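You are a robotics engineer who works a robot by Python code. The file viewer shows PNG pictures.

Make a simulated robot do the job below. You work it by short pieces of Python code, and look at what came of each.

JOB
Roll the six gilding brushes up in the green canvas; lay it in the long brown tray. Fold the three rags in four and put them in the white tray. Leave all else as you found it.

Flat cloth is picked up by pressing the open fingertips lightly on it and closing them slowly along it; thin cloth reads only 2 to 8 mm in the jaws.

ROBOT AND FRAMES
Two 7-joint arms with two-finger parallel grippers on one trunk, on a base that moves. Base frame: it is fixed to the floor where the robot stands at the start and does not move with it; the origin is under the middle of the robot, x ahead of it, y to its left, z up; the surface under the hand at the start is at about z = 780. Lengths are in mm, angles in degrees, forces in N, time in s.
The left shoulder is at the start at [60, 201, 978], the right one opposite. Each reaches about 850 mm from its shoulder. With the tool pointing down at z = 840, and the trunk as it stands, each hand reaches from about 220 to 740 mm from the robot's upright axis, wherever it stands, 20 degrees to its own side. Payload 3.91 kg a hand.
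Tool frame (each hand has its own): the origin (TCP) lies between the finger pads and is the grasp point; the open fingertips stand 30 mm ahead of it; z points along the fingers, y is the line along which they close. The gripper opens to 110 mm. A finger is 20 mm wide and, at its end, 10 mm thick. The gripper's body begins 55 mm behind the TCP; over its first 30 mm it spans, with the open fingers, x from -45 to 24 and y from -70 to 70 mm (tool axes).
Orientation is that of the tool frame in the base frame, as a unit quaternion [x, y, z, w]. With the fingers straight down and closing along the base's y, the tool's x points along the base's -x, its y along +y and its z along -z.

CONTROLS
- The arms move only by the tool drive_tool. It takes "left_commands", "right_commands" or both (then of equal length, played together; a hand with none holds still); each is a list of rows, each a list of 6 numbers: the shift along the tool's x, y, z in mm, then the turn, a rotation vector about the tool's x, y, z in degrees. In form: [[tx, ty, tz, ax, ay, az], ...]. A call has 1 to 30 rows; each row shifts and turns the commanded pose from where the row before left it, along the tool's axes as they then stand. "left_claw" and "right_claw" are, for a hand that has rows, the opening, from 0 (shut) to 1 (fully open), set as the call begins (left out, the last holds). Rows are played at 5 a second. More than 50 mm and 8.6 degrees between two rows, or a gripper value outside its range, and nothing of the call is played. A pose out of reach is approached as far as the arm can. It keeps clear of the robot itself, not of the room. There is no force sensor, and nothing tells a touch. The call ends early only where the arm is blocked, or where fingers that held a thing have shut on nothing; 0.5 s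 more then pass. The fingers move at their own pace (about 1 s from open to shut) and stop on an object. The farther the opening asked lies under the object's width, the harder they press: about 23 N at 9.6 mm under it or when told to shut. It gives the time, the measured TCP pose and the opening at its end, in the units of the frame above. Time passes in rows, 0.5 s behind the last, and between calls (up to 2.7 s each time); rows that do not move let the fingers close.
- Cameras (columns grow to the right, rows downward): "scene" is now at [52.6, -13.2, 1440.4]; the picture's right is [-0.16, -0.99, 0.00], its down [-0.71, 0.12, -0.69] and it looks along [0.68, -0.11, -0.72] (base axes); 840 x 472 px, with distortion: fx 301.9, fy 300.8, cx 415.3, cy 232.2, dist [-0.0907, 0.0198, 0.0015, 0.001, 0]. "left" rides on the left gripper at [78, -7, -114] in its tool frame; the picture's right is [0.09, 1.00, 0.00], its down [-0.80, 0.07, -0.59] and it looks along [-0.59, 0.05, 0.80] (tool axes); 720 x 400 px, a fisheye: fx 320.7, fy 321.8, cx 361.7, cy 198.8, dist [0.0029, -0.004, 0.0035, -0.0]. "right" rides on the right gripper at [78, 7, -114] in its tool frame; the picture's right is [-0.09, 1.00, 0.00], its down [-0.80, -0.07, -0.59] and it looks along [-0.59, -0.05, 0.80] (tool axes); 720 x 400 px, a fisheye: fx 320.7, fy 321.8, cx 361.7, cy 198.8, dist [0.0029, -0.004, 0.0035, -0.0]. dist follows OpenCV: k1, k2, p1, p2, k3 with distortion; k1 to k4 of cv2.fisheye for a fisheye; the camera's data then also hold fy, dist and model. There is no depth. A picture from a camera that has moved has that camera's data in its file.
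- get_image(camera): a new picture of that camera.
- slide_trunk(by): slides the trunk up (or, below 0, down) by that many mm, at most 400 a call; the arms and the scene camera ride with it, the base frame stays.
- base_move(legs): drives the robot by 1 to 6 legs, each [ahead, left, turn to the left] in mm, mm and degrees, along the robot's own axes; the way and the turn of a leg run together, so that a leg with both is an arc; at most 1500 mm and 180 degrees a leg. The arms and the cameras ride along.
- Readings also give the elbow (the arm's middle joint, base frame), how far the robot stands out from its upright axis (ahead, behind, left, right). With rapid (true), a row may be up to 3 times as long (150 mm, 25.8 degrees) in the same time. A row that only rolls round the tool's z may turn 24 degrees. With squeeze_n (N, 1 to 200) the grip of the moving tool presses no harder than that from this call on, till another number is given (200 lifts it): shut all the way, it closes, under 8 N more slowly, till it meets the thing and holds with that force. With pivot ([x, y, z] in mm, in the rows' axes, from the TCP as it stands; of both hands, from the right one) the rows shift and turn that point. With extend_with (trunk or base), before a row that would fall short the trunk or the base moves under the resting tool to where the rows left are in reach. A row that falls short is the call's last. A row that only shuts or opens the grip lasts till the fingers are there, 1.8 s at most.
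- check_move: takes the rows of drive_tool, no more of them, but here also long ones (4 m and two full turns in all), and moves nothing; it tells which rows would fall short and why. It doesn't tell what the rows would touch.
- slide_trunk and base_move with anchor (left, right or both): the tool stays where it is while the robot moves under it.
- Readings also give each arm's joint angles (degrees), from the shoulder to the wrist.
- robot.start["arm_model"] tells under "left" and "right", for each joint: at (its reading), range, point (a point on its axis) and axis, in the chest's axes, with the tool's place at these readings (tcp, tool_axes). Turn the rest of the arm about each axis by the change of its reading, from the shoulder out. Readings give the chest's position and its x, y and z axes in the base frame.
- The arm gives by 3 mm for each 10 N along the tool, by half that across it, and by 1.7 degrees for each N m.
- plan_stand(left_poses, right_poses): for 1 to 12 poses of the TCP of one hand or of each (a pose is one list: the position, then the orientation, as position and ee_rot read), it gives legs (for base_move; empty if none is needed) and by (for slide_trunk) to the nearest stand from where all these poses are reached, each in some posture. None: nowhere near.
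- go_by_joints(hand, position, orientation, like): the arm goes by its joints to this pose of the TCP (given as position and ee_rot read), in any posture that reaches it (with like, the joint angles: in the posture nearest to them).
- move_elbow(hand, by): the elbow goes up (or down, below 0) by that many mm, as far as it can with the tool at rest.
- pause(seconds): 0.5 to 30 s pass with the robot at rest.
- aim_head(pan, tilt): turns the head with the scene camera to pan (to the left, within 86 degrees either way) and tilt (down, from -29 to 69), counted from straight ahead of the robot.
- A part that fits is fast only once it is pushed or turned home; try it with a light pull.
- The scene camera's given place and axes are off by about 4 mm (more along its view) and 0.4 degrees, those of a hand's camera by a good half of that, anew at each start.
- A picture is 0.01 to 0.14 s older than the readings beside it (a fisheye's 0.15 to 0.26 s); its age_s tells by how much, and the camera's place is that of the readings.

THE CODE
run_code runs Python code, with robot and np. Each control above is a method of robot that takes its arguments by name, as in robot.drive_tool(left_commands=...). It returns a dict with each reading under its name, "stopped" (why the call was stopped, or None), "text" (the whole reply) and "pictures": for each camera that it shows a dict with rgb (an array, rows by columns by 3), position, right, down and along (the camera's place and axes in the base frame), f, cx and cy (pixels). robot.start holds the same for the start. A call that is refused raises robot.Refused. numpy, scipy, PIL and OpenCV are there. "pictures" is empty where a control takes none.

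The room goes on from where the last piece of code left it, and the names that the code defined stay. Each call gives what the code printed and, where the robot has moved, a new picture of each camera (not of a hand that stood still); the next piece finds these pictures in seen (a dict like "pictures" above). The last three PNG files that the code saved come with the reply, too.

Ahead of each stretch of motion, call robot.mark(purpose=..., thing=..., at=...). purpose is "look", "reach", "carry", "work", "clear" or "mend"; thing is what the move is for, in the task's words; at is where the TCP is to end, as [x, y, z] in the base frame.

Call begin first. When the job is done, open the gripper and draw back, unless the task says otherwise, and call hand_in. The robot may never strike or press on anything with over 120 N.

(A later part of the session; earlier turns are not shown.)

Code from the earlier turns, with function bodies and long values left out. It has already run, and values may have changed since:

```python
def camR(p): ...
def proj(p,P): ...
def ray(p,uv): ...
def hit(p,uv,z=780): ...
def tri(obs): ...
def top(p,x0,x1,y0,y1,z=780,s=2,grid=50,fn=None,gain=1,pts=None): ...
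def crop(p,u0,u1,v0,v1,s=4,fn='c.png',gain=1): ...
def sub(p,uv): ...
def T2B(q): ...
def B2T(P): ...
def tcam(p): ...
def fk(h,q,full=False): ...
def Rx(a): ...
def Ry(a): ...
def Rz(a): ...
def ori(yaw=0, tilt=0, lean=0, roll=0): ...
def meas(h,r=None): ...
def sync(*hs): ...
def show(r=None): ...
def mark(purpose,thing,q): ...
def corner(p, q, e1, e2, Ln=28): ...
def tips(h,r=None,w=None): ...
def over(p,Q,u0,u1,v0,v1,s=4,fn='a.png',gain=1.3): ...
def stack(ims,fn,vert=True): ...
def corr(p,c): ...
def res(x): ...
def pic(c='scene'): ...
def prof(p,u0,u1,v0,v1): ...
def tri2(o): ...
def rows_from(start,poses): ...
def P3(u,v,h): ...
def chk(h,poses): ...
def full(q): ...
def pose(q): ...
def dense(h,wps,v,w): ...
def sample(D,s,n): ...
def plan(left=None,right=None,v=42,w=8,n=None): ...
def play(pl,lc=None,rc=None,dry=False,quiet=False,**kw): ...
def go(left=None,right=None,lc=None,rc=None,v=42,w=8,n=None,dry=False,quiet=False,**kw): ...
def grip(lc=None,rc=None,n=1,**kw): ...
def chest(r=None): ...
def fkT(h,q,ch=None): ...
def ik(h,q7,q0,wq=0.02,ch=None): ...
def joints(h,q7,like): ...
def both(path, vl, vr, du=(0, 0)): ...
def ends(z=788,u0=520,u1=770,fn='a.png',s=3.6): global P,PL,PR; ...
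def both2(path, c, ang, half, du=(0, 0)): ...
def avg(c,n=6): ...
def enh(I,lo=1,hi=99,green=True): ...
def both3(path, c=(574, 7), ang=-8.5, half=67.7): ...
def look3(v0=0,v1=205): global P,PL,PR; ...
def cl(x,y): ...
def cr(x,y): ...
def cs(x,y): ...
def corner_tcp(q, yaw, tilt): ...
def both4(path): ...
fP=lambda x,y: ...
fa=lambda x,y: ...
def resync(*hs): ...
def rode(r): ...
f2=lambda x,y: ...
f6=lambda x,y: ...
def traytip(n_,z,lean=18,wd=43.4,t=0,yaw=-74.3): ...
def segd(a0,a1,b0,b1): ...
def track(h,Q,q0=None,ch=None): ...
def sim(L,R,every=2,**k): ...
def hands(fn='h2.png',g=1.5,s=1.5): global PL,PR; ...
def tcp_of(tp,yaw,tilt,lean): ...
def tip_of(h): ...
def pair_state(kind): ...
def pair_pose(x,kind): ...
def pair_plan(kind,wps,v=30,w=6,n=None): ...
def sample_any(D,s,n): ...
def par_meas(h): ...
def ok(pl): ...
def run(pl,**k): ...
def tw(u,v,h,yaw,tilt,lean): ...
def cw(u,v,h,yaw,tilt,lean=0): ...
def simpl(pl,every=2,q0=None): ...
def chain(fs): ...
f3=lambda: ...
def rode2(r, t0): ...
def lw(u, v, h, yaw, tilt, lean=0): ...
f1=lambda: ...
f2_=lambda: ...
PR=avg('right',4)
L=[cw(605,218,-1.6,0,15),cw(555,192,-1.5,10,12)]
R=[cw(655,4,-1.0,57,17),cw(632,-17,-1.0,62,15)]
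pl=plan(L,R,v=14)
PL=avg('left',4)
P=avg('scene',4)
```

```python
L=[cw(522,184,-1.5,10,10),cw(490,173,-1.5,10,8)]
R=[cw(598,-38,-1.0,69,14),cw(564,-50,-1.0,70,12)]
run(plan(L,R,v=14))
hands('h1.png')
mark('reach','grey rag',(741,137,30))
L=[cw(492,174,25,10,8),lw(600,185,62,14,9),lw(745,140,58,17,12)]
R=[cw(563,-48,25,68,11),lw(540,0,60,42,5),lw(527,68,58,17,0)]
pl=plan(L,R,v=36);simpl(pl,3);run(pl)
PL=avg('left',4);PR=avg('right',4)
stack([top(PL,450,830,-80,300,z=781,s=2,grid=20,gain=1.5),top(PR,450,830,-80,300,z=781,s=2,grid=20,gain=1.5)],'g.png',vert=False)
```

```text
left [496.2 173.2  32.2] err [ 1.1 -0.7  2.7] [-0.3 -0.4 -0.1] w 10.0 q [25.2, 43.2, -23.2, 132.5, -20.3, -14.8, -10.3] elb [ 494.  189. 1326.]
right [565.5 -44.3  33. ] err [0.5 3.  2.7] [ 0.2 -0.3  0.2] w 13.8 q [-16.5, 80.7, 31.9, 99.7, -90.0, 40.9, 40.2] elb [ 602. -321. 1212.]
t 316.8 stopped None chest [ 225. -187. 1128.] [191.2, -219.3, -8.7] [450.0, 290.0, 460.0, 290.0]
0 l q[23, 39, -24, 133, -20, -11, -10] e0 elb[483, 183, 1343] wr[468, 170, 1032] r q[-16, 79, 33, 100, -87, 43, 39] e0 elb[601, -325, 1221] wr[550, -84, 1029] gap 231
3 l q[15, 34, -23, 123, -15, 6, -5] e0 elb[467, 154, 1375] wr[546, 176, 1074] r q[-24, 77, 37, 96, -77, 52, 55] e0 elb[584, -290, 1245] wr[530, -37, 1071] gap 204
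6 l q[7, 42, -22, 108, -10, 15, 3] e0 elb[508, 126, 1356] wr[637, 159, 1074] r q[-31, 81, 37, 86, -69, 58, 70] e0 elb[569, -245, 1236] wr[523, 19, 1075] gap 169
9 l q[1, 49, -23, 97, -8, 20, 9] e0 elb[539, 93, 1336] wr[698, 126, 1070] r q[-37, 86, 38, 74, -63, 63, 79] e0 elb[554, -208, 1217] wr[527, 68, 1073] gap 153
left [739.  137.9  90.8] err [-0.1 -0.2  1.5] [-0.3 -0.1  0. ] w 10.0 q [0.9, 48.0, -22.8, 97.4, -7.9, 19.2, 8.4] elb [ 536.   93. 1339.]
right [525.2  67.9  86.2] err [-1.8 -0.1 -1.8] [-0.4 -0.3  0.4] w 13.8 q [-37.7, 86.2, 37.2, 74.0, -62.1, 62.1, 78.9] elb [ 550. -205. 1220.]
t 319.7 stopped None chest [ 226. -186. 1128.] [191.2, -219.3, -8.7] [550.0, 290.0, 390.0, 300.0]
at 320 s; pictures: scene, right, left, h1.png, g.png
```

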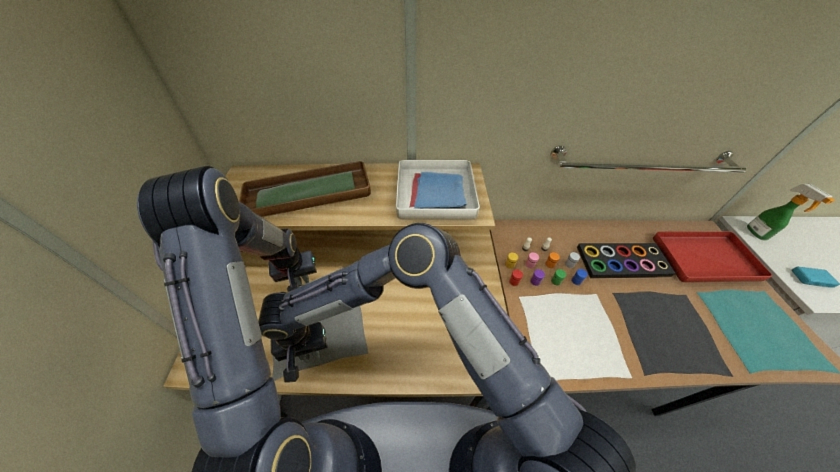

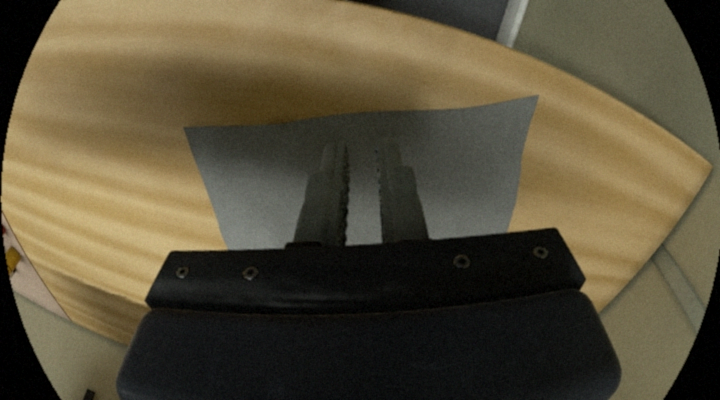

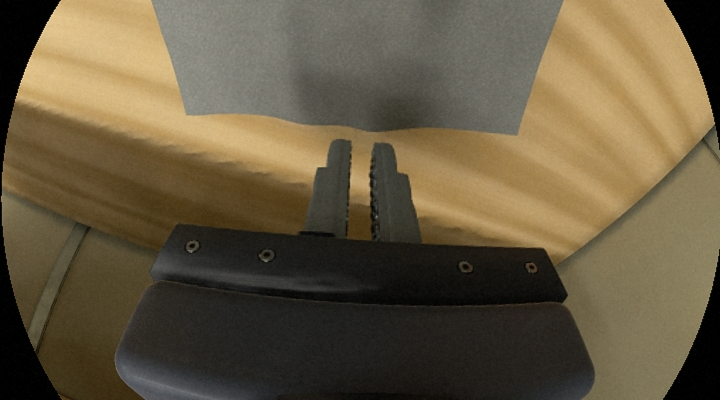

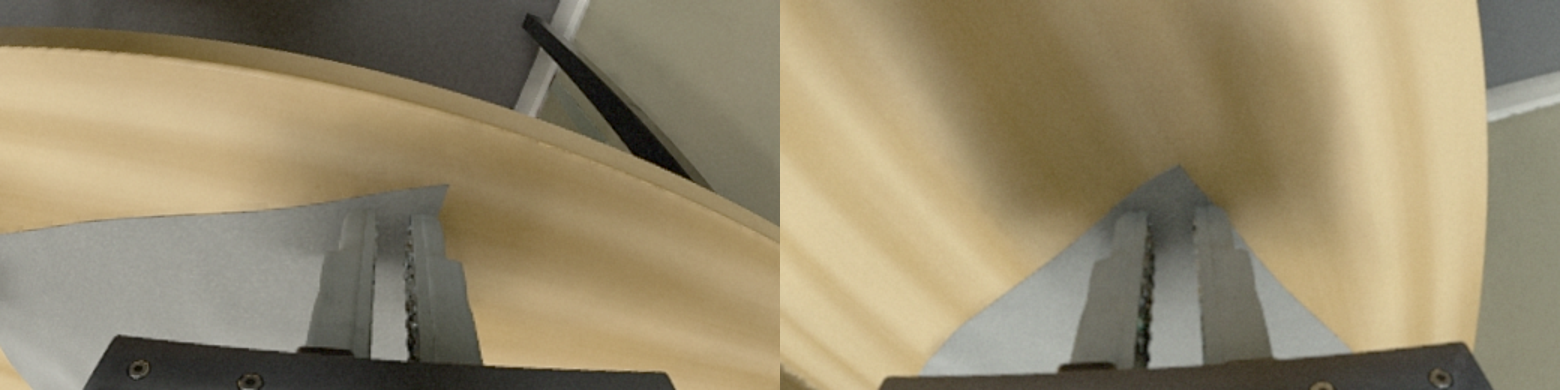

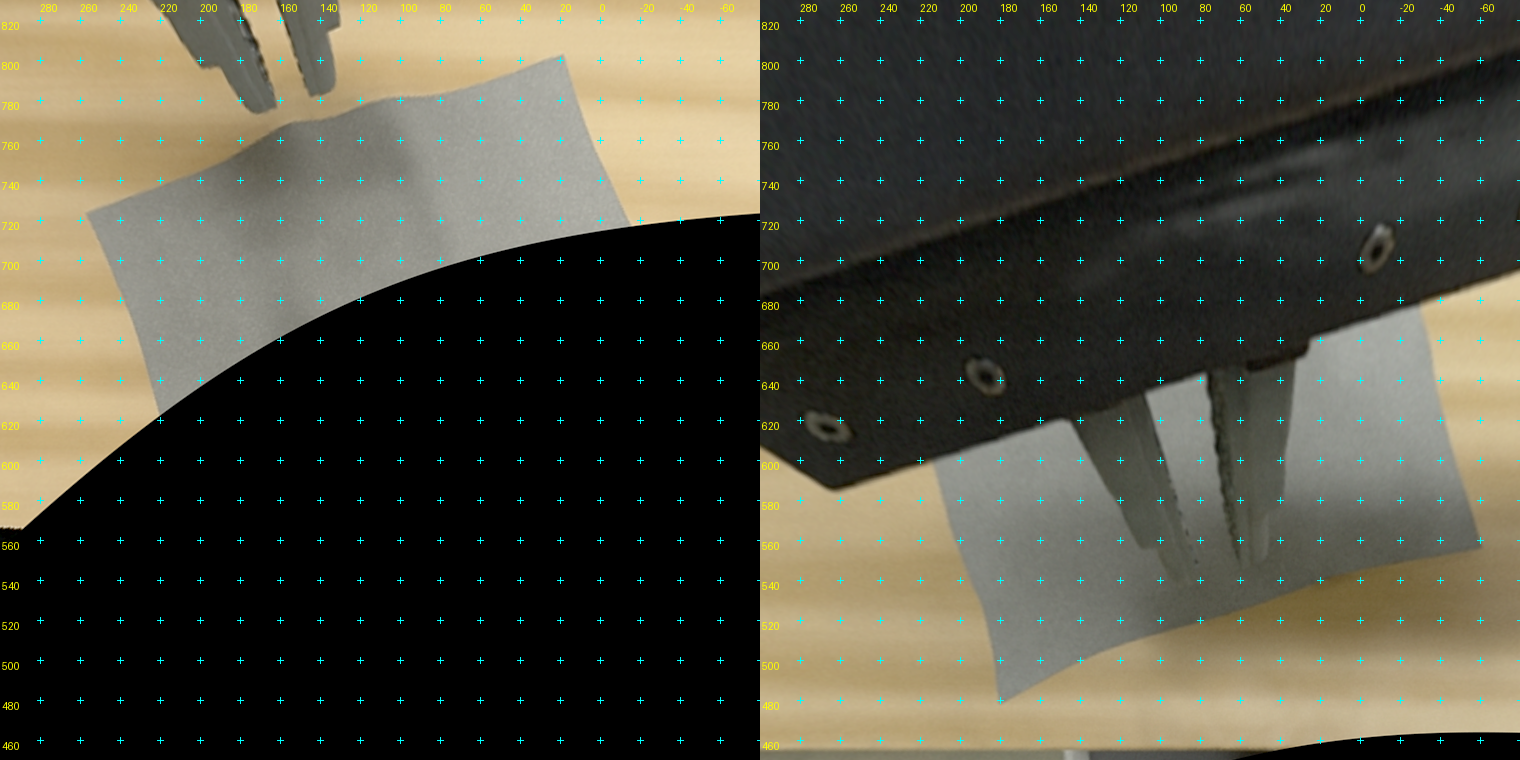

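```python
f1=lambda:plan([lw(757.7,136.2,-2.4,17.7,14)],[lw(538.8,65.6,-0.4,17.7,-4)],v=18)
W2=[dict(u=640,v=85,h=50,dh=0),dict(u=630,v=10,h=125,a=10),dict(v=-140,h=145,a=2),dict(v=-275,h=142,a=0),dict(v=-290,h=133,lean=-1),dict(v=-260,h=114,lean=-7),dict(v=-220,h=84,lean=-13),dict(v=-177,h=47,lean=-20),dict(v=-140,h=17,lean=-25),dict(v=-122,h=10,lean=-26)]
big=chain([f1,lambda:pair_plan('U',W2,v=26)]);simpl(big,3);print(ok(big))
```

```text
0 l q[1, 50, -23, 96, -8, 18, 9] e0 elb[545, 93, 1330] wr[699, 125, 1061] r q[-37, 87, 37, 73, -62, 62, 78] e0 elb[555, -205, 1213] wr[531, 68, 1064] gap 151
3 l q[3, 57, -22, 94, -7, 12, 10] e0 elb[569, 89, 1295] wr[703, 120, 1015] r q[-35, 93, 37, 67, -62, 61, 72] e0 elb[560, -201, 1176] wr[551, 70, 1021] gap 141
6 l q[0, 54, -24, 97, -7, 14, 11] e0 elb[558, 80, 1317] wr[698, 111, 1040] r q[-34, 90, 38, 71, -61, 63, 73] e0 elb[564, -212, 1195] wr[549, 62, 1047] gap 136
9 l q[-11, 46, -27, 102, -8, 19, 14] e0 elb[523, 50, 1366] wr[690, 69, 1103] r q[-31, 79, 40, 83, -58, 64, 79] e0 elb[567, -249, 1248] wr[538, 28, 1109] gap 129
12 l q[-22, 44, -28, 104, -9, 23, 18] e0 elb[502, 14, 1388] wr[687, 4, 1137] r q[-27, 70, 41, 94, -56, 63, 86] e0 elb[567, -295, 1286] wr[533, -20, 1143] gap 122
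15 l q[-32, 47, -28, 101, -8, 26, 23] e0 elb[494, -30, 1390] wr[688, -69, 1149] r q[-20, 62, 41, 105, -56, 60, 90] e0 elb[564, -349, 1313] wr[532, -82, 1155] gap 118
18 l q[-40, 52, -27, 96, -7, 30, 29] e0 elb[489, -75, 1383] wr[688, -145, 1153] r q[-11, 54, 41, 116, -56, 56, 90] e0 elb[551, -408, 1333] wr[531, -150, 1159] gap 116
21 l q[-46, 59, -25, 88, -5, 35, 35] e0 elb[484, -121, 1365] wr[688, -222, 1152] r q[0, 46, 41, 125, -57, 52, 85] e0 elb[525, -470, 1350] wr[531, -223, 1159] gap 115
24 l q[-48, 65, -23, 80, -3, 36, 39] e0 elb[488, -153, 1340] wr[688, -277, 1136] r q[8, 42, 38, 131, -61, 50, 81] e0 elb[507, -505, 1354] wr[531, -277, 1142] gap 117
27 l q[-32, 60, -14, 93, -2, 18, 27] e0 elb[532, -75, 1341] wr[688, -176, 1091] r q[-11, 59, 31, 119, -64, 58, 95] e0 elb[567, -399, 1311] wr[531, -175, 1097] gap 127
30 l q[-9, 60, 0, 98, -6, 7, 15] e0 elb[576, 29, 1300] wr[688, -86, 1032] r q[-23, 75, 28, 103, -63, 66, 99] e0 elb[584, -302, 1255] wr[532, -84, 1038] gap 138
33 l q[9, 63, 9, 98, -11, 6, 6] e0 elb[583, 110, 1257] wr[689, -22, 995] r q[-30, 85, 27, 89, -60, 72, 98] e0 elb[577, -243, 1213] wr[532, -19, 1001] gap 141
True
at 320 s; pictures: scene
```

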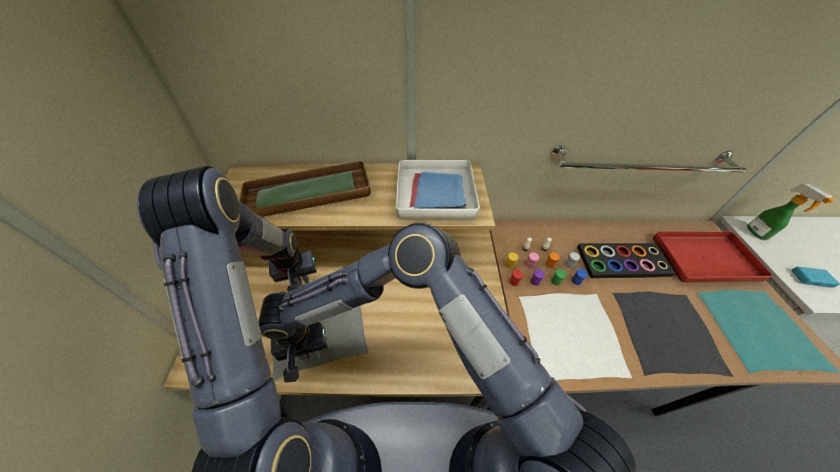

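```python
W2=[dict(u=640,v=88,h=50,dh=0),dict(u=630,v=30,h=122,a=10),dict(v=-35,h=138,a=3),dict(v=-75,h=131,a=0,lean=2),dict(v=-107,h=113,lean=7),dict(v=-147,h=84,lean=13),dict(v=-190,h=47,lean=20),dict(v=-227,h=17,lean=25),dict(v=-245,h=10,lean=26)]
big=chain([f1,lambda:pair_plan('U',W2,v=22)]);simpl(big,3)
if ok(big):
    run(f1(),lc=32,rc=32)
    grip(lc=0,rc=0,squeeze_n=7)
    hands()
```

```text
0 l q[1, 50, -23, 96, -8, 18, 9] e0 elb[545, 93, 1330] wr[699, 125, 1061] r q[-37, 87, 37, 73, -62, 62, 78] e0 elb[555, -205, 1213] wr[531, 68, 1064] gap 151
3 l q[3, 57, -22, 94, -7, 12, 10] e0 elb[569, 89, 1295] wr[703, 120, 1015] r q[-35, 93, 37, 67, -62, 61, 72] e0 elb[560, -201, 1176] wr[551, 70, 1021] gap 141
6 l q[0, 54, -24, 96, -7, 13, 11] e0 elb[560, 83, 1313] wr[699, 114, 1035] r q[-34, 91, 37, 70, -61, 63, 73] e0 elb[563, -208, 1191] wr[550, 65, 1041] gap 137
9 l q[-8, 47, -26, 101, -8, 18, 13] e0 elb[529, 62, 1357] wr[691, 86, 1091] r q[-33, 82, 40, 79, -58, 65, 77] e0 elb[565, -236, 1236] wr[540, 43, 1098] gap 131
12 l q[-17, 43, -27, 104, -9, 22, 14] e0 elb[505, 38, 1383] wr[687, 41, 1130] r q[-30, 74, 41, 87, -56, 65, 85] e0 elb[564, -267, 1271] wr[533, 13, 1136] gap 124
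15 l q[-25, 44, -27, 103, -10, 24, 17] e0 elb[497, 7, 1391] wr[688, -17, 1145] r q[-26, 68, 41, 96, -55, 62, 91] e0 elb[565, -304, 1296] wr[532, -29, 1152] gap 118
18 l q[-33, 49, -27, 101, -10, 26, 22] e0 elb[499, -42, 1383] wr[688, -84, 1139] r q[-20, 63, 40, 106, -57, 56, 95] e0 elb[566, -348, 1310] wr[531, -85, 1145] gap 115
21 l q[-44, 62, -32, 94, -10, 29, 33] e0 elb[499, -127, 1348] wr[688, -167, 1103] r q[-9, 59, 36, 119, -67, 40, 96] e0 elb[569, -407, 1308] wr[531, -169, 1110] gap 111
24 l q[-50, 75, -34, 84, -10, 36, 41] e0 elb[493, -193, 1295] wr[688, -244, 1058] r q[1, 59, 28, 127, -84, 25, 99] e0 elb[571, -455, 1292] wr[531, -246, 1064] gap 105
27 l q[-53, 88, -34, 69, -9, 46, 47] e0 elb[486, -237, 1232] wr[688, -315, 1008] r q[16, 62, 23, 129, -105, 16, 102] e0 elb[570, -520, 1249] wr[531, -318, 1014] gap 107
29 l q[-54, 92, -34, 62, -9, 51, 48] e0 elb[484, -246, 1209] wr[688, -345, 995] r q[20, 62, 20, 129, -108, 12, 99] e0 elb[562, -541, 1244] wr[531, -348, 1001] gap 109
left [750.3 134.1  32.4] err [-0.5  0.1  3.4] [ 0.1 -0.4  0.2] w 32.1 q [2.8, 57.7, -22.6, 93.7, -6.7, 11.1, 10.1] elb [ 569.   87. 1294.]
right [539.3  66.8  32.2] err [-1.5  0.5  2. ] [ 0.1 -0.3  0.3] w 31.6 q [-35.1, 94.1, 36.6, 66.5, -61.9, 61.4, 72.0] elb [ 559. -201. 1172.]
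t 321.2 stopped None chest [ 225. -187. 1128.] [191.1, -219.3, -8.7] [560.0, 290.0, 380.0, 300.0]
left [751.4 133.8  32.3] err [ 0.6 -0.2  3.3] [ 0.  -0.4  0.1] w 2.0 q [2.9, 57.6, -22.5, 93.6, -6.8, 11.3, 9.9] elb [ 569.   87. 1293.]
right [540.5  66.8  32.2] err [-0.3  0.6  2. ] [ 0.1 -0.4  0. ] w 2.2 q [-35.2, 94.0, 36.5, 66.4, -61.8, 61.4, 72.1] elb [ 558. -200. 1172.]
t 323.5 stopped None chest [ 225. -187. 1128.] [191.2, -219.3, -8.7] [560.0, 290.0, 380.0, 300.0]
at 324 s; pictures: scene, right, left, h2.png
```

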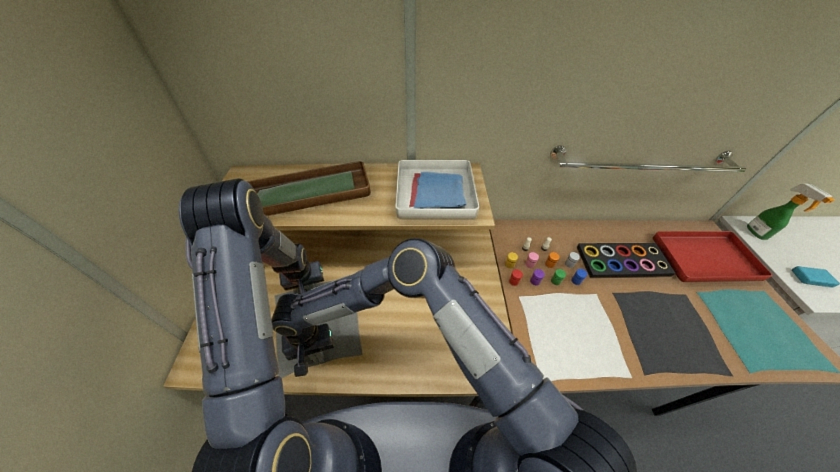

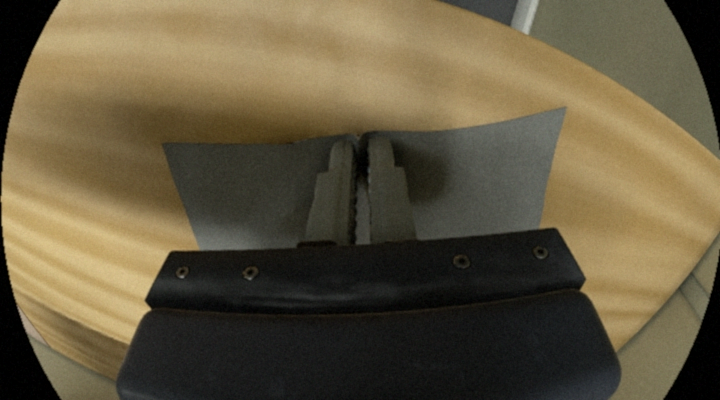

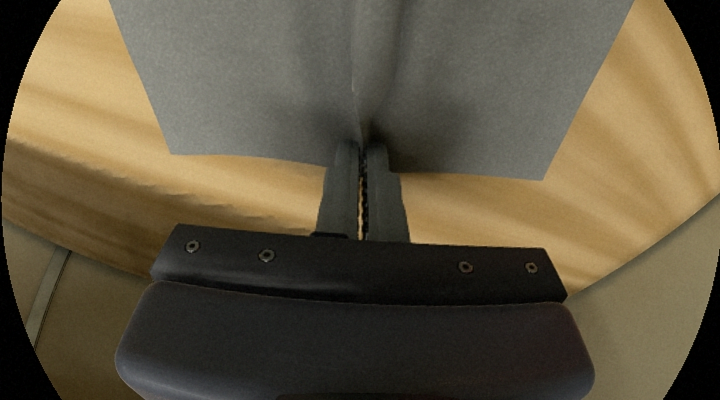

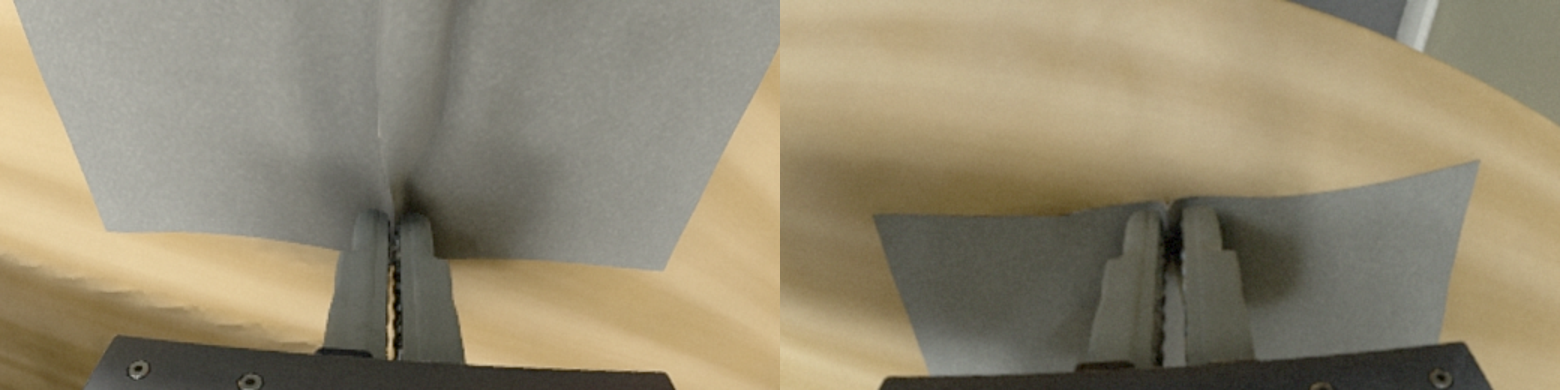

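```python
W2=[dict(u=640,v=90,h=50,dh=0),dict(u=630,v=45,h=122,a=10),dict(v=-5,h=138,a=3),dict(v=-45,h=131,a=0,lean=2),dict(v=-77,h=113,lean=7),dict(v=-117,h=84,lean=13),dict(v=-160,h=47,lean=20),dict(v=-197,h=17,lean=25),dict(v=-215,h=10,lean=26)]
pl=pair_plan('U',W2,v=22)
mark('work','grey rag',(630,-228,37))
run(pl,squeeze_n=13)
hands()
```

```text
left [ 738.1 -228.1   37.9] err [ 0.4 -0.3  1.7] [-0.3 -0.1  0.2] w 2.0 q [-53.4, 89.3, -35.3, 69.7, -8.8, 45.9, 47.0] elb [ 484. -242. 1225.]
right [ 517.3 -228.1   36.5] err [ 0.3  0.  -0.4] [-0.4 -0.5  0.3] w 2.0 q [15.0, 64.7, 21.5, 128.0, -114.7, 15.7, 110.5] elb [ 576. -515. 1237.]
t 329.5 stopped None chest [ 226. -189. 1128.] [191.2, -219.3, -8.7] [540.0, 290.0, 300.0, 400.0]
at 330 s; pictures: scene, right, left, h2.png
```

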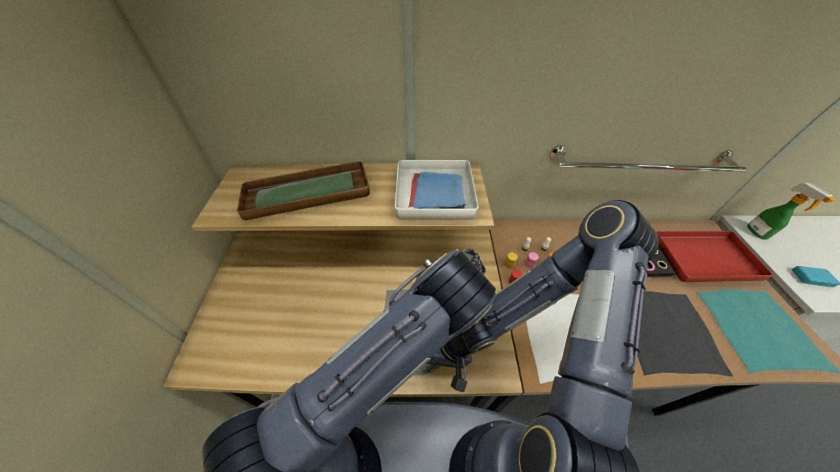

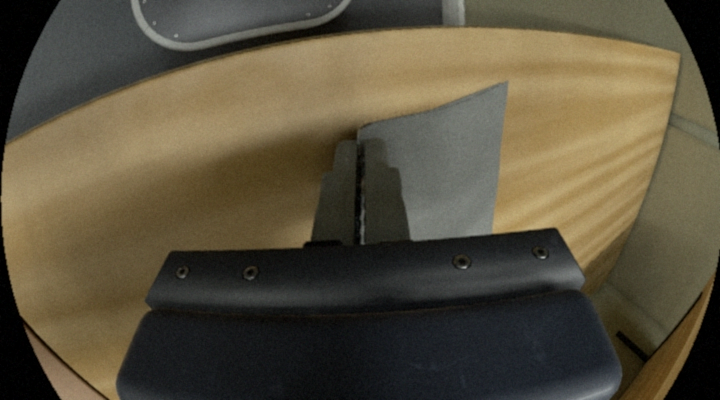

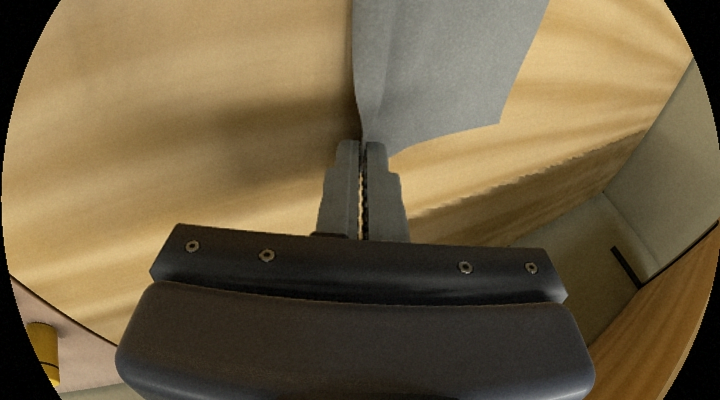

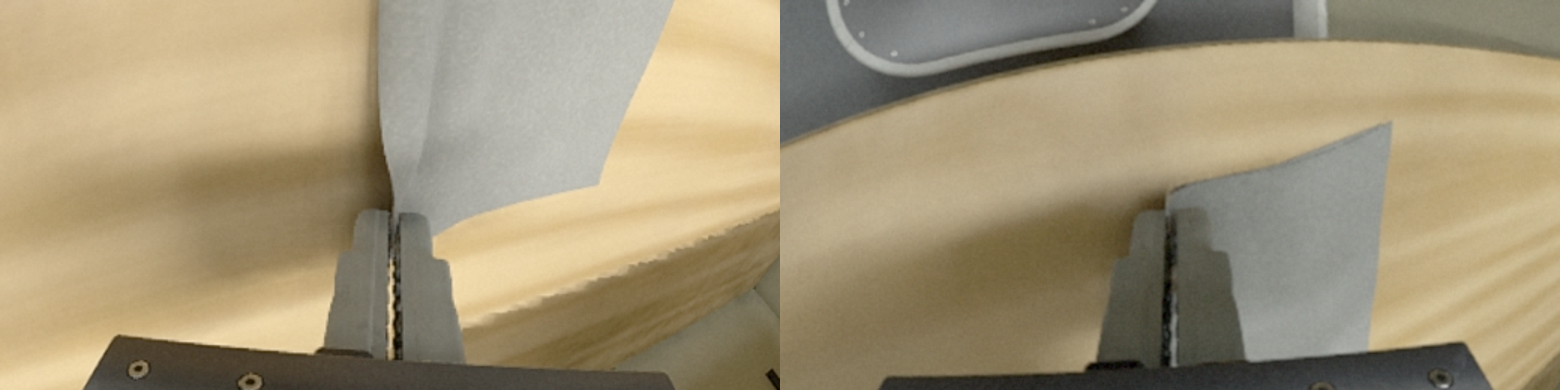

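```python
mark('clear','grey rag',(700,-200,110))
run(pair_plan('U',[dict(v=-218,h=12)],n=2),lc=18,rc=18,quiet=True)
L=[tw(744,-236,22,0,14,24),tw(732,-222,62,-8,13,12),tw(715,-195,85,-18,13,4)]
R=[tw(516,-236,22,0,-4,24),tw(524,-255,58,8,-2,14),tw(535,-262,72,18,0,8)]
run(plan(L,R,v=22))
PL=avg('left',2);PR=avg('right',2);P=avg('scene',3)
stack([top(PL,460,790,-280,-50,z=784,s=2.2,grid=20,gain=1.3),top(PR,460,790,-280,-50,z=784,s=2.2,grid=20,gain=1.3),top(P,460,790,-280,-50,z=784,s=2.2,grid=20,gain=1.3)],'g.png',vert=False)
f1=lambda:plan([(675,-135,110,-55,16,2),cw(625,-104,45,-89.3,22),cw(625,-104,-2,-89.3,22)],[(570,-262,104,55,4,4),cw(626,-220,45,90.7,9),cw(626,-220,-0.8,90.7,9)])
f2_=lambda:pair_plan('V',[dict(h=60,dh=0),dict(u=640,v=-200,h=200,a=0),dict(u=665,v=-222,h=300),dict(u=718,v=-226,h=361),dict(u=790,h=363,lean=2),dict(u=855,h=354,lean=8),dict(u=893,h=339,lean=13),dict(u=965,h=285,lean=20)],v=40)
big=chain([f1,f2_]);simpl(big,3);print(ok(big))
```

```text
left [ 707.9 -194.4  115.6] err [-0.   0.4  1.4] [-0.3 -0.2 -0.2] w 18.0 q [-42.1, 59.9, -22.2, 98.1, -12.5, 21.9, 21.7] elb [ 501. -114. 1354.]
right [ 536.2 -265.3  101.6] err [-0.1  0.7 -0.1] [-0.2 -0.5  0.2] w 18.0 q [-0.5, 47.5, 18.6, 129.1, -69.5, 27.3, 64.1] elb [ 531. -467. 1343.]
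t 332.2 stopped None chest [ 226. -188. 1128.] [191.2, -219.3, -8.7] [520.0, 290.0, 300.0, 350.0]
0 l q[-40, 59, -21, 99, -15, 21, 18] e0 elb[507, -101, 1355] wr[657, -180, 1093] r q[1, 48, 20, 128, -68, 29, 58] e0 elb[534, -474, 1338] wr[548, -291, 1086] gap 154
3 l q[-25, 52, -11, 108, -26, 14, -3] e0 elb[525, -24, 1363] wr[642, -118, 1090] r q[4, 50, 25, 124, -69, 35, 35] e0 elb[540, -483, 1326] wr[565, -284, 1088] gap 171
6 l q[-6, 48, 3, 113, -35, 13, -26] e0 elb[536, 62, 1349] wr[631, -66, 1081] r q[6, 53, 29, 119, -70, 39, 11] e0 elb[551, -489, 1307] wr[589, -273, 1085] gap 147
9 l q[14, 52, 18, 115, -42, 18, -51] e0 elb[545, 141, 1301] wr[624, -25, 1049] r q[7, 62, 32, 109, -72, 41, -14] e0 elb[578, -481, 1264] wr[626, -248, 1062] gap 114
12 l q[13, 57, 14, 113, -43, 14, -51] e0 elb[562, 133, 1281] wr[624, -25, 1019] r q[7, 66, 29, 108, -76, 38, -12] e0 elb[589, -473, 1245] wr[626, -247, 1033] gap 114
15 l q[14, 42, 27, 115, -34, 29, -52] e0 elb[506, 148, 1344] wr[629, -39, 1128] r q[11, 52, 41, 111, -60, 50, -22] e0 elb[543, -512, 1306] wr[631, -262, 1142] gap 114
18 l q[10, 33, 36, 107, -24, 47, -51] e0 elb[468, 138, 1383] wr[647, -74, 1240] r q[18, 39, 53, 105, -45, 65, -36] e0 elb[485, -544, 1351] wr[648, -296, 1254] gap 114
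21 l q[4, 33, 39, 86, -20, 67, -51] e0 elb[469, 122, 1390] wr[695, -88, 1346] r q[15, 37, 57, 85, -39, 83, -45] e0 elb[478, -535, 1363] wr[696, -311, 1360] gap 114
24 l q[-2, 48, 36, 57, -26, 78, -59] e0 elb[537, 80, 1344] wr[799, -89, 1359] r q[4, 51, 51, 55, -48, 91, -56] e0 elb[543, -484, 1322] wr[798, -312, 1373] gap 114
27 l q[-5, 62, 33, 38, -33, 70, -70] e0 elb[582, 42, 1287] wr[864, -89, 1307] r q[0, 62, 47, 38, -57, 79, -66] e0 elb[582, -445, 1275] wr[861, -312, 1321] gap 114
29 l q[-6, 69, 32, 29, -34, 68, -75] e0 elb[599, 22, 1252] wr[890, -89, 1270] r q[-2, 69, 46, 30, -59, 75, -70] e0 elb[598, -426, 1246] wr[886, -312, 1283] gap 114
True
at 332 s; pictures: scene, right, left, g.png
```

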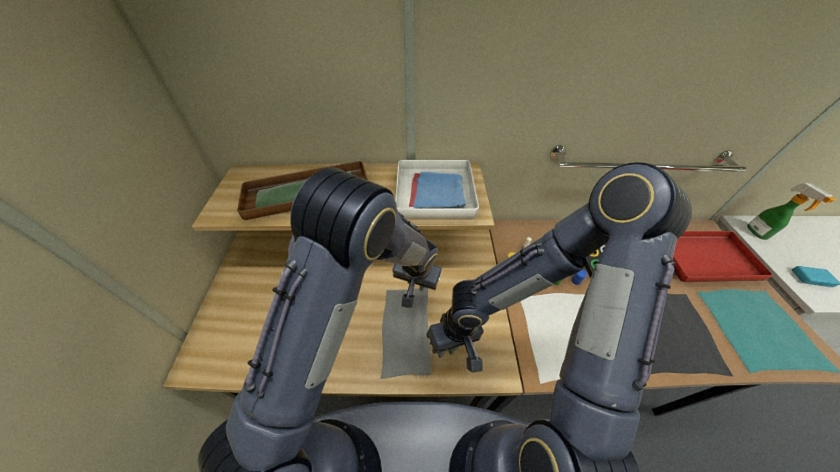

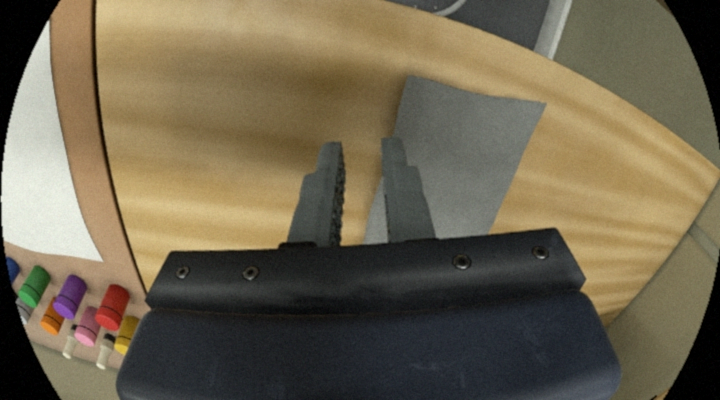

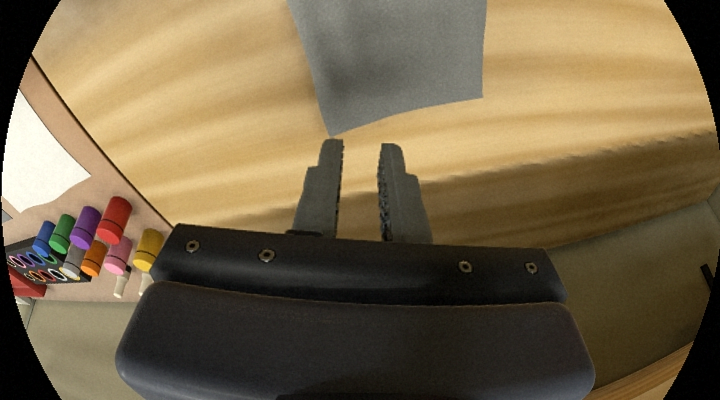

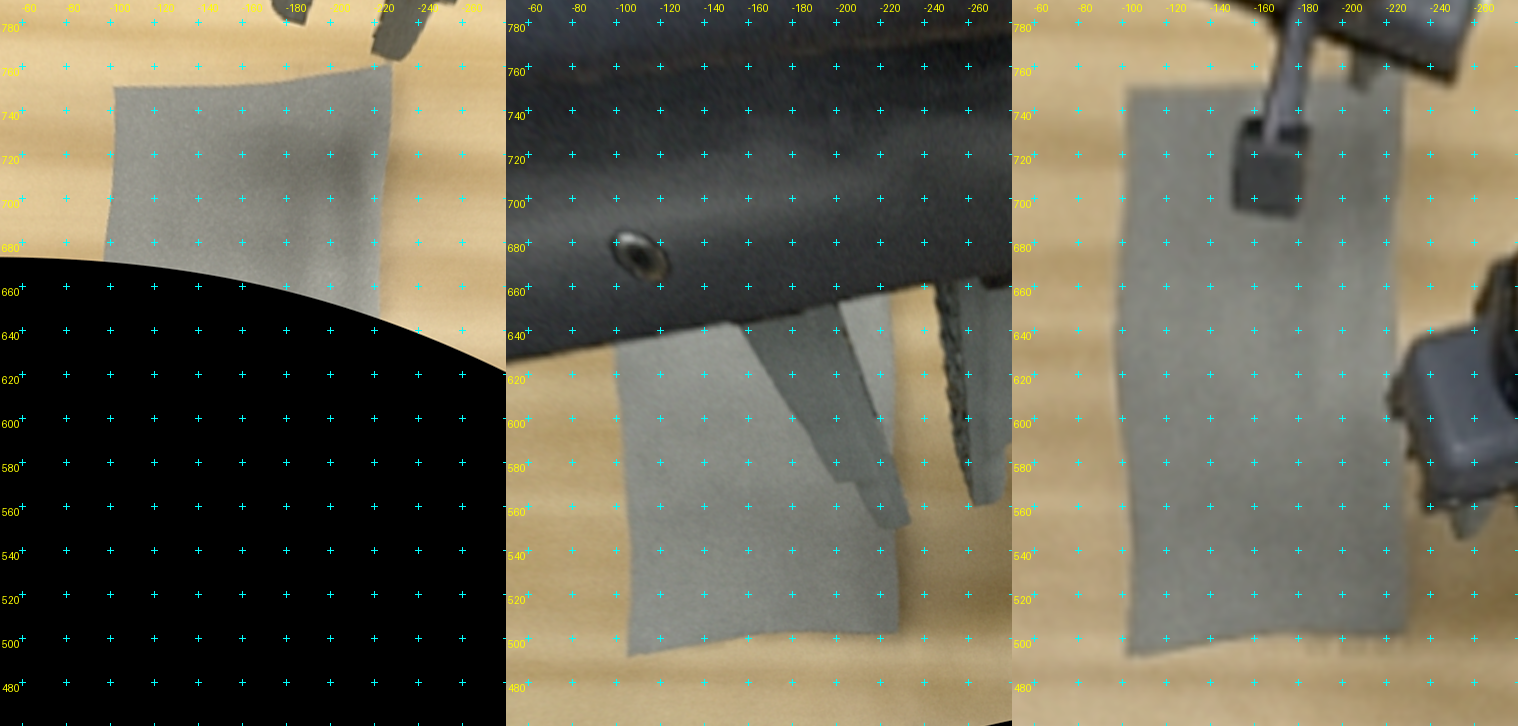

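```python
mark('reach','grey rag',(627,-160,30))
run(plan([(675,-135,110,-55,16,2),cw(626,-100,50,-89,22),cw(626,-101,22,-89,22)],[(570,-262,104,55,4,4),cw(628,-215,50,91,9),cw(628,-215,22,91,9)]),lc=38,rc=38)
PL=avg('left',4);PR=avg('right',3)
stack([top(PL,560,690,-155,-75,z=782,s=6,grid=10,gain=1.6),top(PR,560,690,-250,-170,z=785,s=6,grid=10,gain=1.6)],'g.png',vert=False)
```

```text
left [626.2 -98.6  54.1] err [ 0.2 -0.2  0.8] [-0.1 -0.1 -0. ] w 38.1 q [13.1, 55.7, 14.7, 113.9, -43.7, 14.7, -50.9] elb [ 557.  136. 1286.]
right [ 628.2 -209.8   53.3] err [0.2 0.6 0.2] [-0.4 -0.4  0.3] w 38.1 q [5.9, 65.9, 29.0, 107.5, -76.1, 38.9, -11.7] elb [ 588. -469. 1248.]
t 335.7 stopped None chest [ 226. -188. 1129.] [191.2, -219.3, -8.7] [460.0, 290.0, 400.0, 350.0]
at 336 s; pictures: scene, right, left, g.png
```

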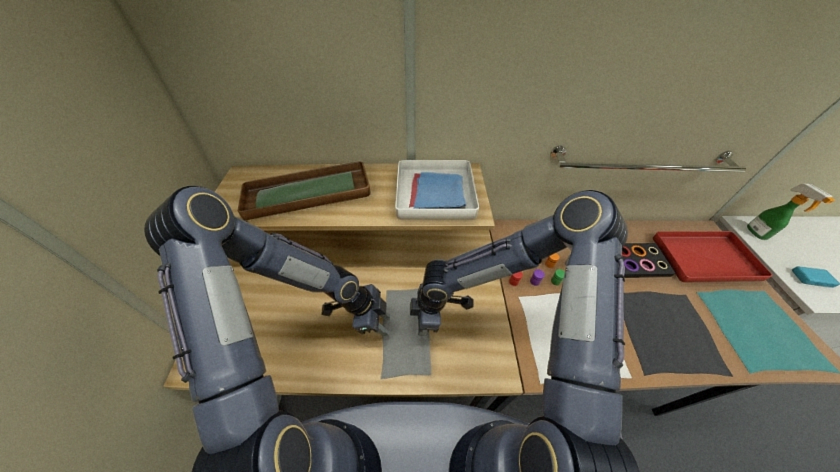

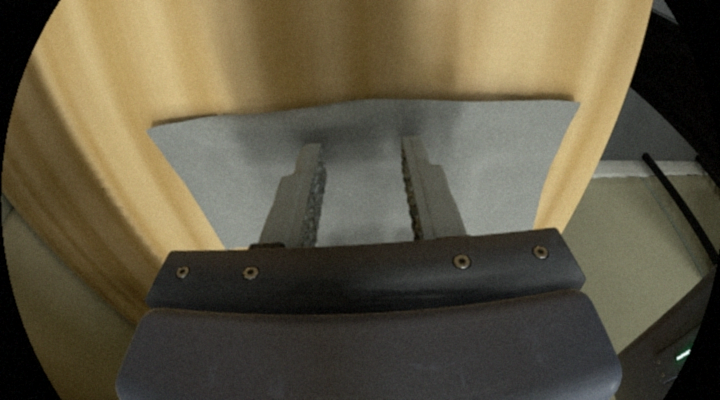

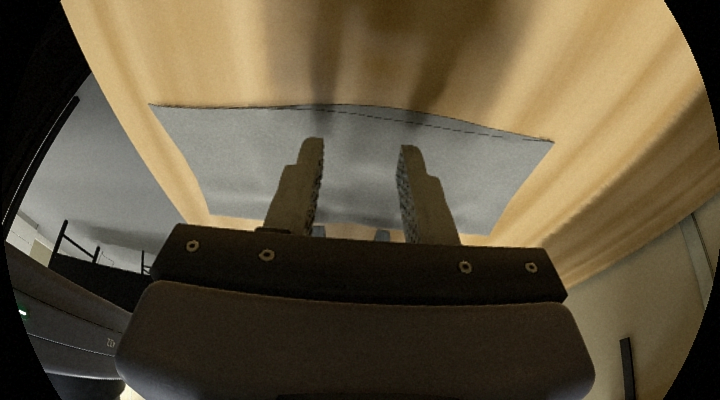

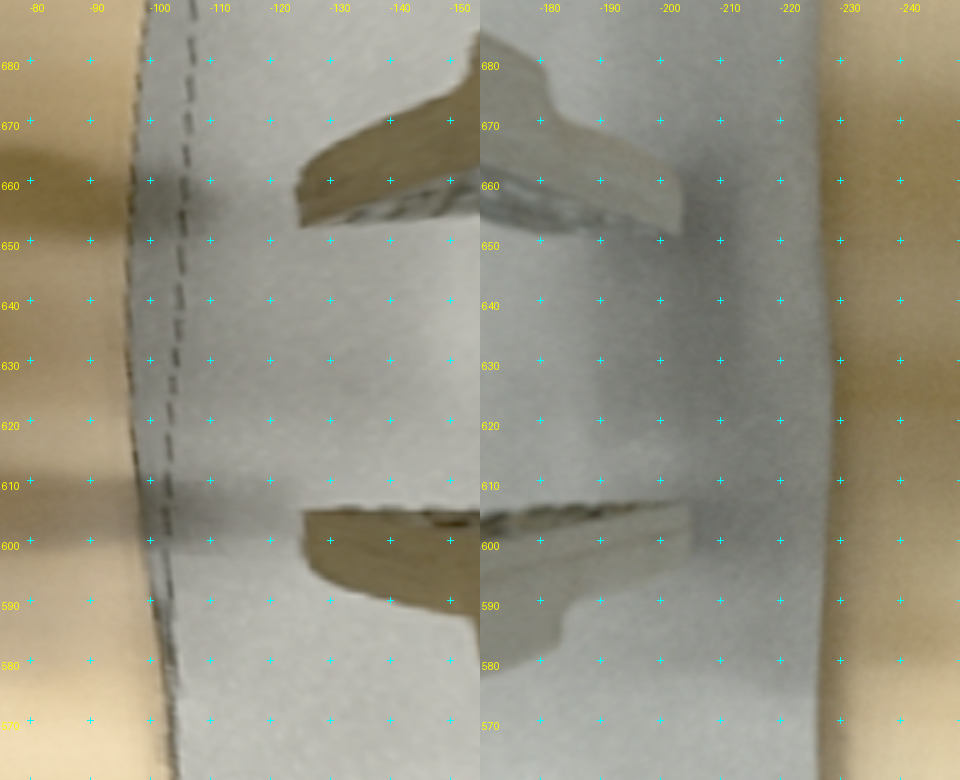

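```python
run(plan([cw(626,-99.6,-2.2,-89,22)],[cw(628,-216,-0.6,91,9)],v=12),lc=34)
hands('h1.png')
grip(lc=0,rc=0,n=2,squeeze_n=7)
hands()
```

```text
left [626.5 -97.7  32.5] err [ 0.5 -0.6  3.4] [-0.2 -0.2 -0.1] w 34.0 q [13.0, 59.1, 12.6, 112.3, -44.9, 12.2, -51.1] elb [ 568.  132. 1270.]
right [ 628.  -210.4   33. ] err [0.1 1.  2.5] [-0.2 -0.2  0.2] w 38.1 q [5.6, 68.5, 26.8, 106.3, -78.6, 36.9, -10.5] elb [ 594. -463. 1235.]
t 336.8 stopped None chest [ 225. -188. 1129.] [191.2, -219.3, -8.7] [460.0, 290.0, 390.0, 340.0]
left [626.1 -98.1  32.5] err [ 0.2 -1.1  3.4] [-0.  -0.2 -0.1] w 3.6 q [12.7, 59.1, 12.5, 112.3, -45.0, 12.2, -51.1] elb [ 568.  131. 1270.]
right [ 628.4 -210.8   32.9] err [0.5 0.6 2.4] [-0.1 -0.3  0.1] w 2.0 q [5.7, 68.5, 26.7, 106.2, -78.3, 36.8, -10.7] elb [ 594. -463. 1235.]
t 340.5 stopped None chest [ 225. -188. 1129.] [191.2, -219.3, -8.7] [460.0, 290.0, 390.0, 340.0]
at 341 s; pictures: scene, right, left, h1.png, h2.png
```

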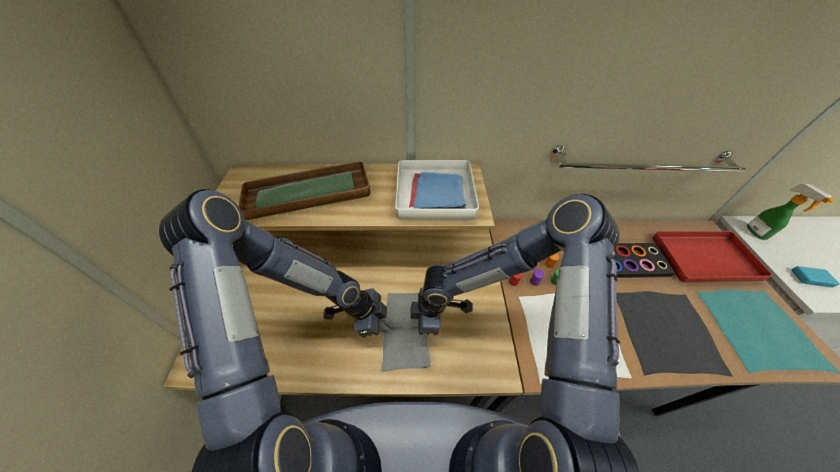

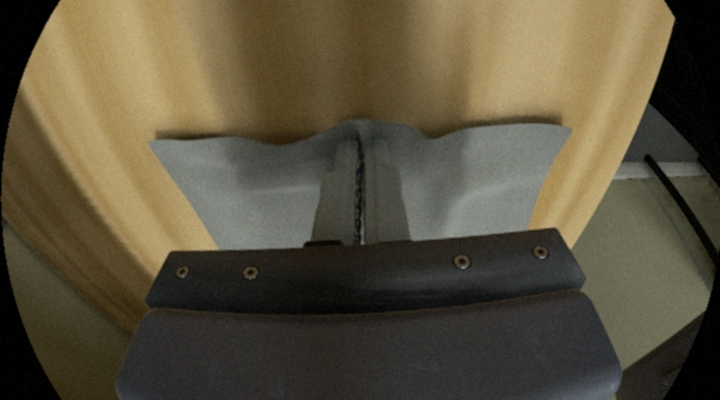

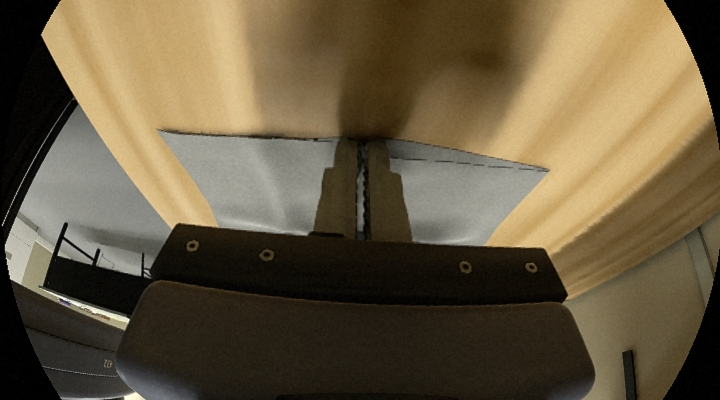

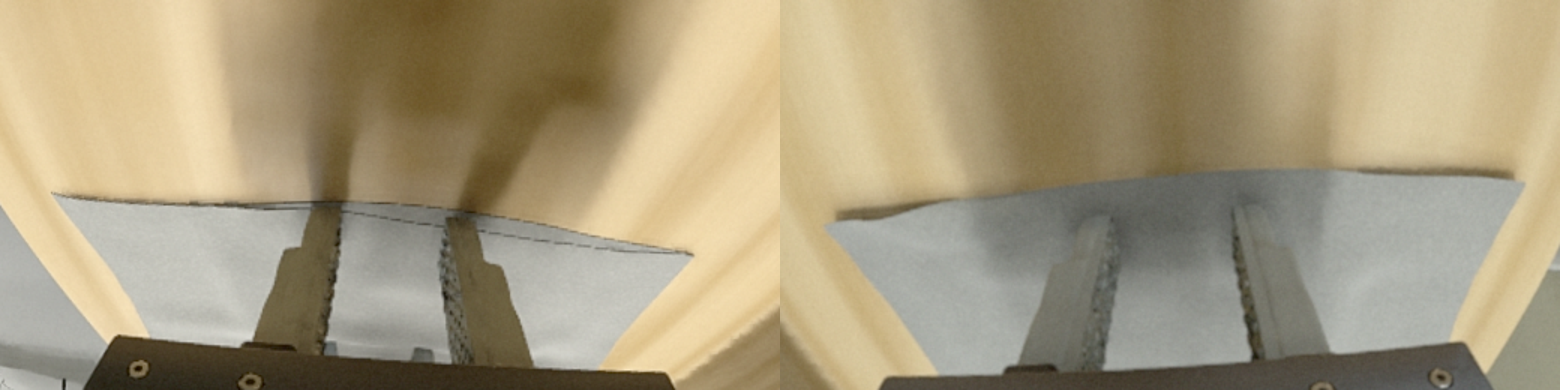

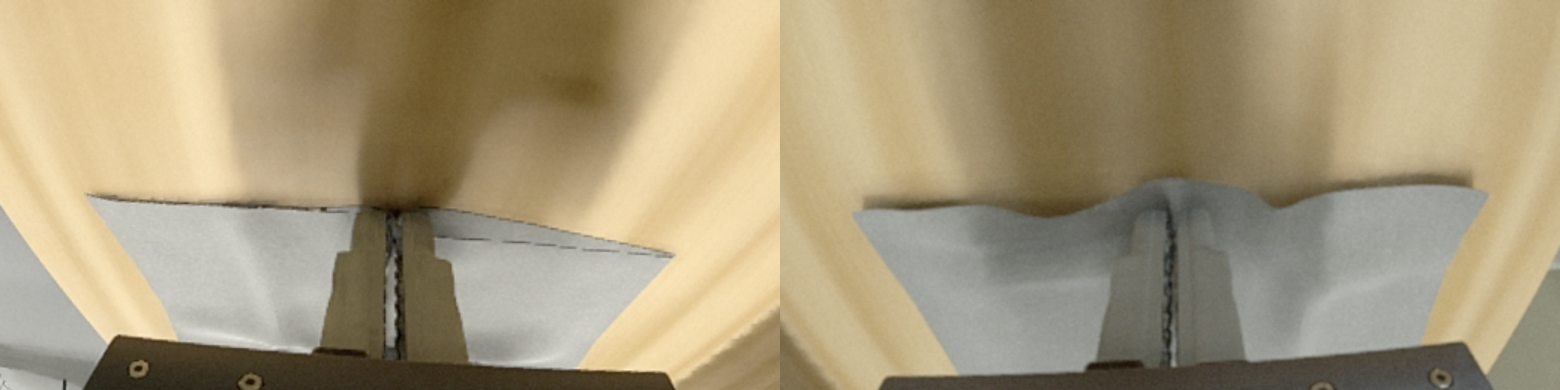

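```python
mark('work','grey rag',(645,-200,230))
print(pair_state('V').round(1))
run(pair_plan('V',[dict(h=60,dh=0),dict(u=645,v=-200,h=200,a=0)],v=24),squeeze_n=13)
hands(s=1.5)
P=avg('scene',3);crop(P,350,510,160,380,4,'c.png',1.3)
```

```text
[ 6.270e+02 -1.575e+02  1.100e+00  1.000e+00  4.920e+01  0.000e+00
  2.200e+01  9.000e+00  2.000e-01 -9.000e+01  9.000e+01]
left [ 644.3 -139.2  227.9] err [-0.7  0.4  0.1] [ 0.  -0.   0.3] w 3.2 q [11.8, 36.4, 34.2, 110.5, -27.9, 40.5, -51.0] elb [ 482.  144. 1370.]
right [ 644.  -252.9  229.9] err [-1.   1.   0.3] [ 0.  -0.2  0.2] w 1.9 q [15.9, 43.0, 48.5, 107.9, -50.3, 58.3, -31.3] elb [ 503. -535. 1339.]
t 343.5 stopped None chest [ 226. -188. 1129.] [191.2, -219.3, -8.7] [480.0, 290.0, 410.0, 420.0]
at 344 s; pictures: scene, right, left, h2.png, c.png
```

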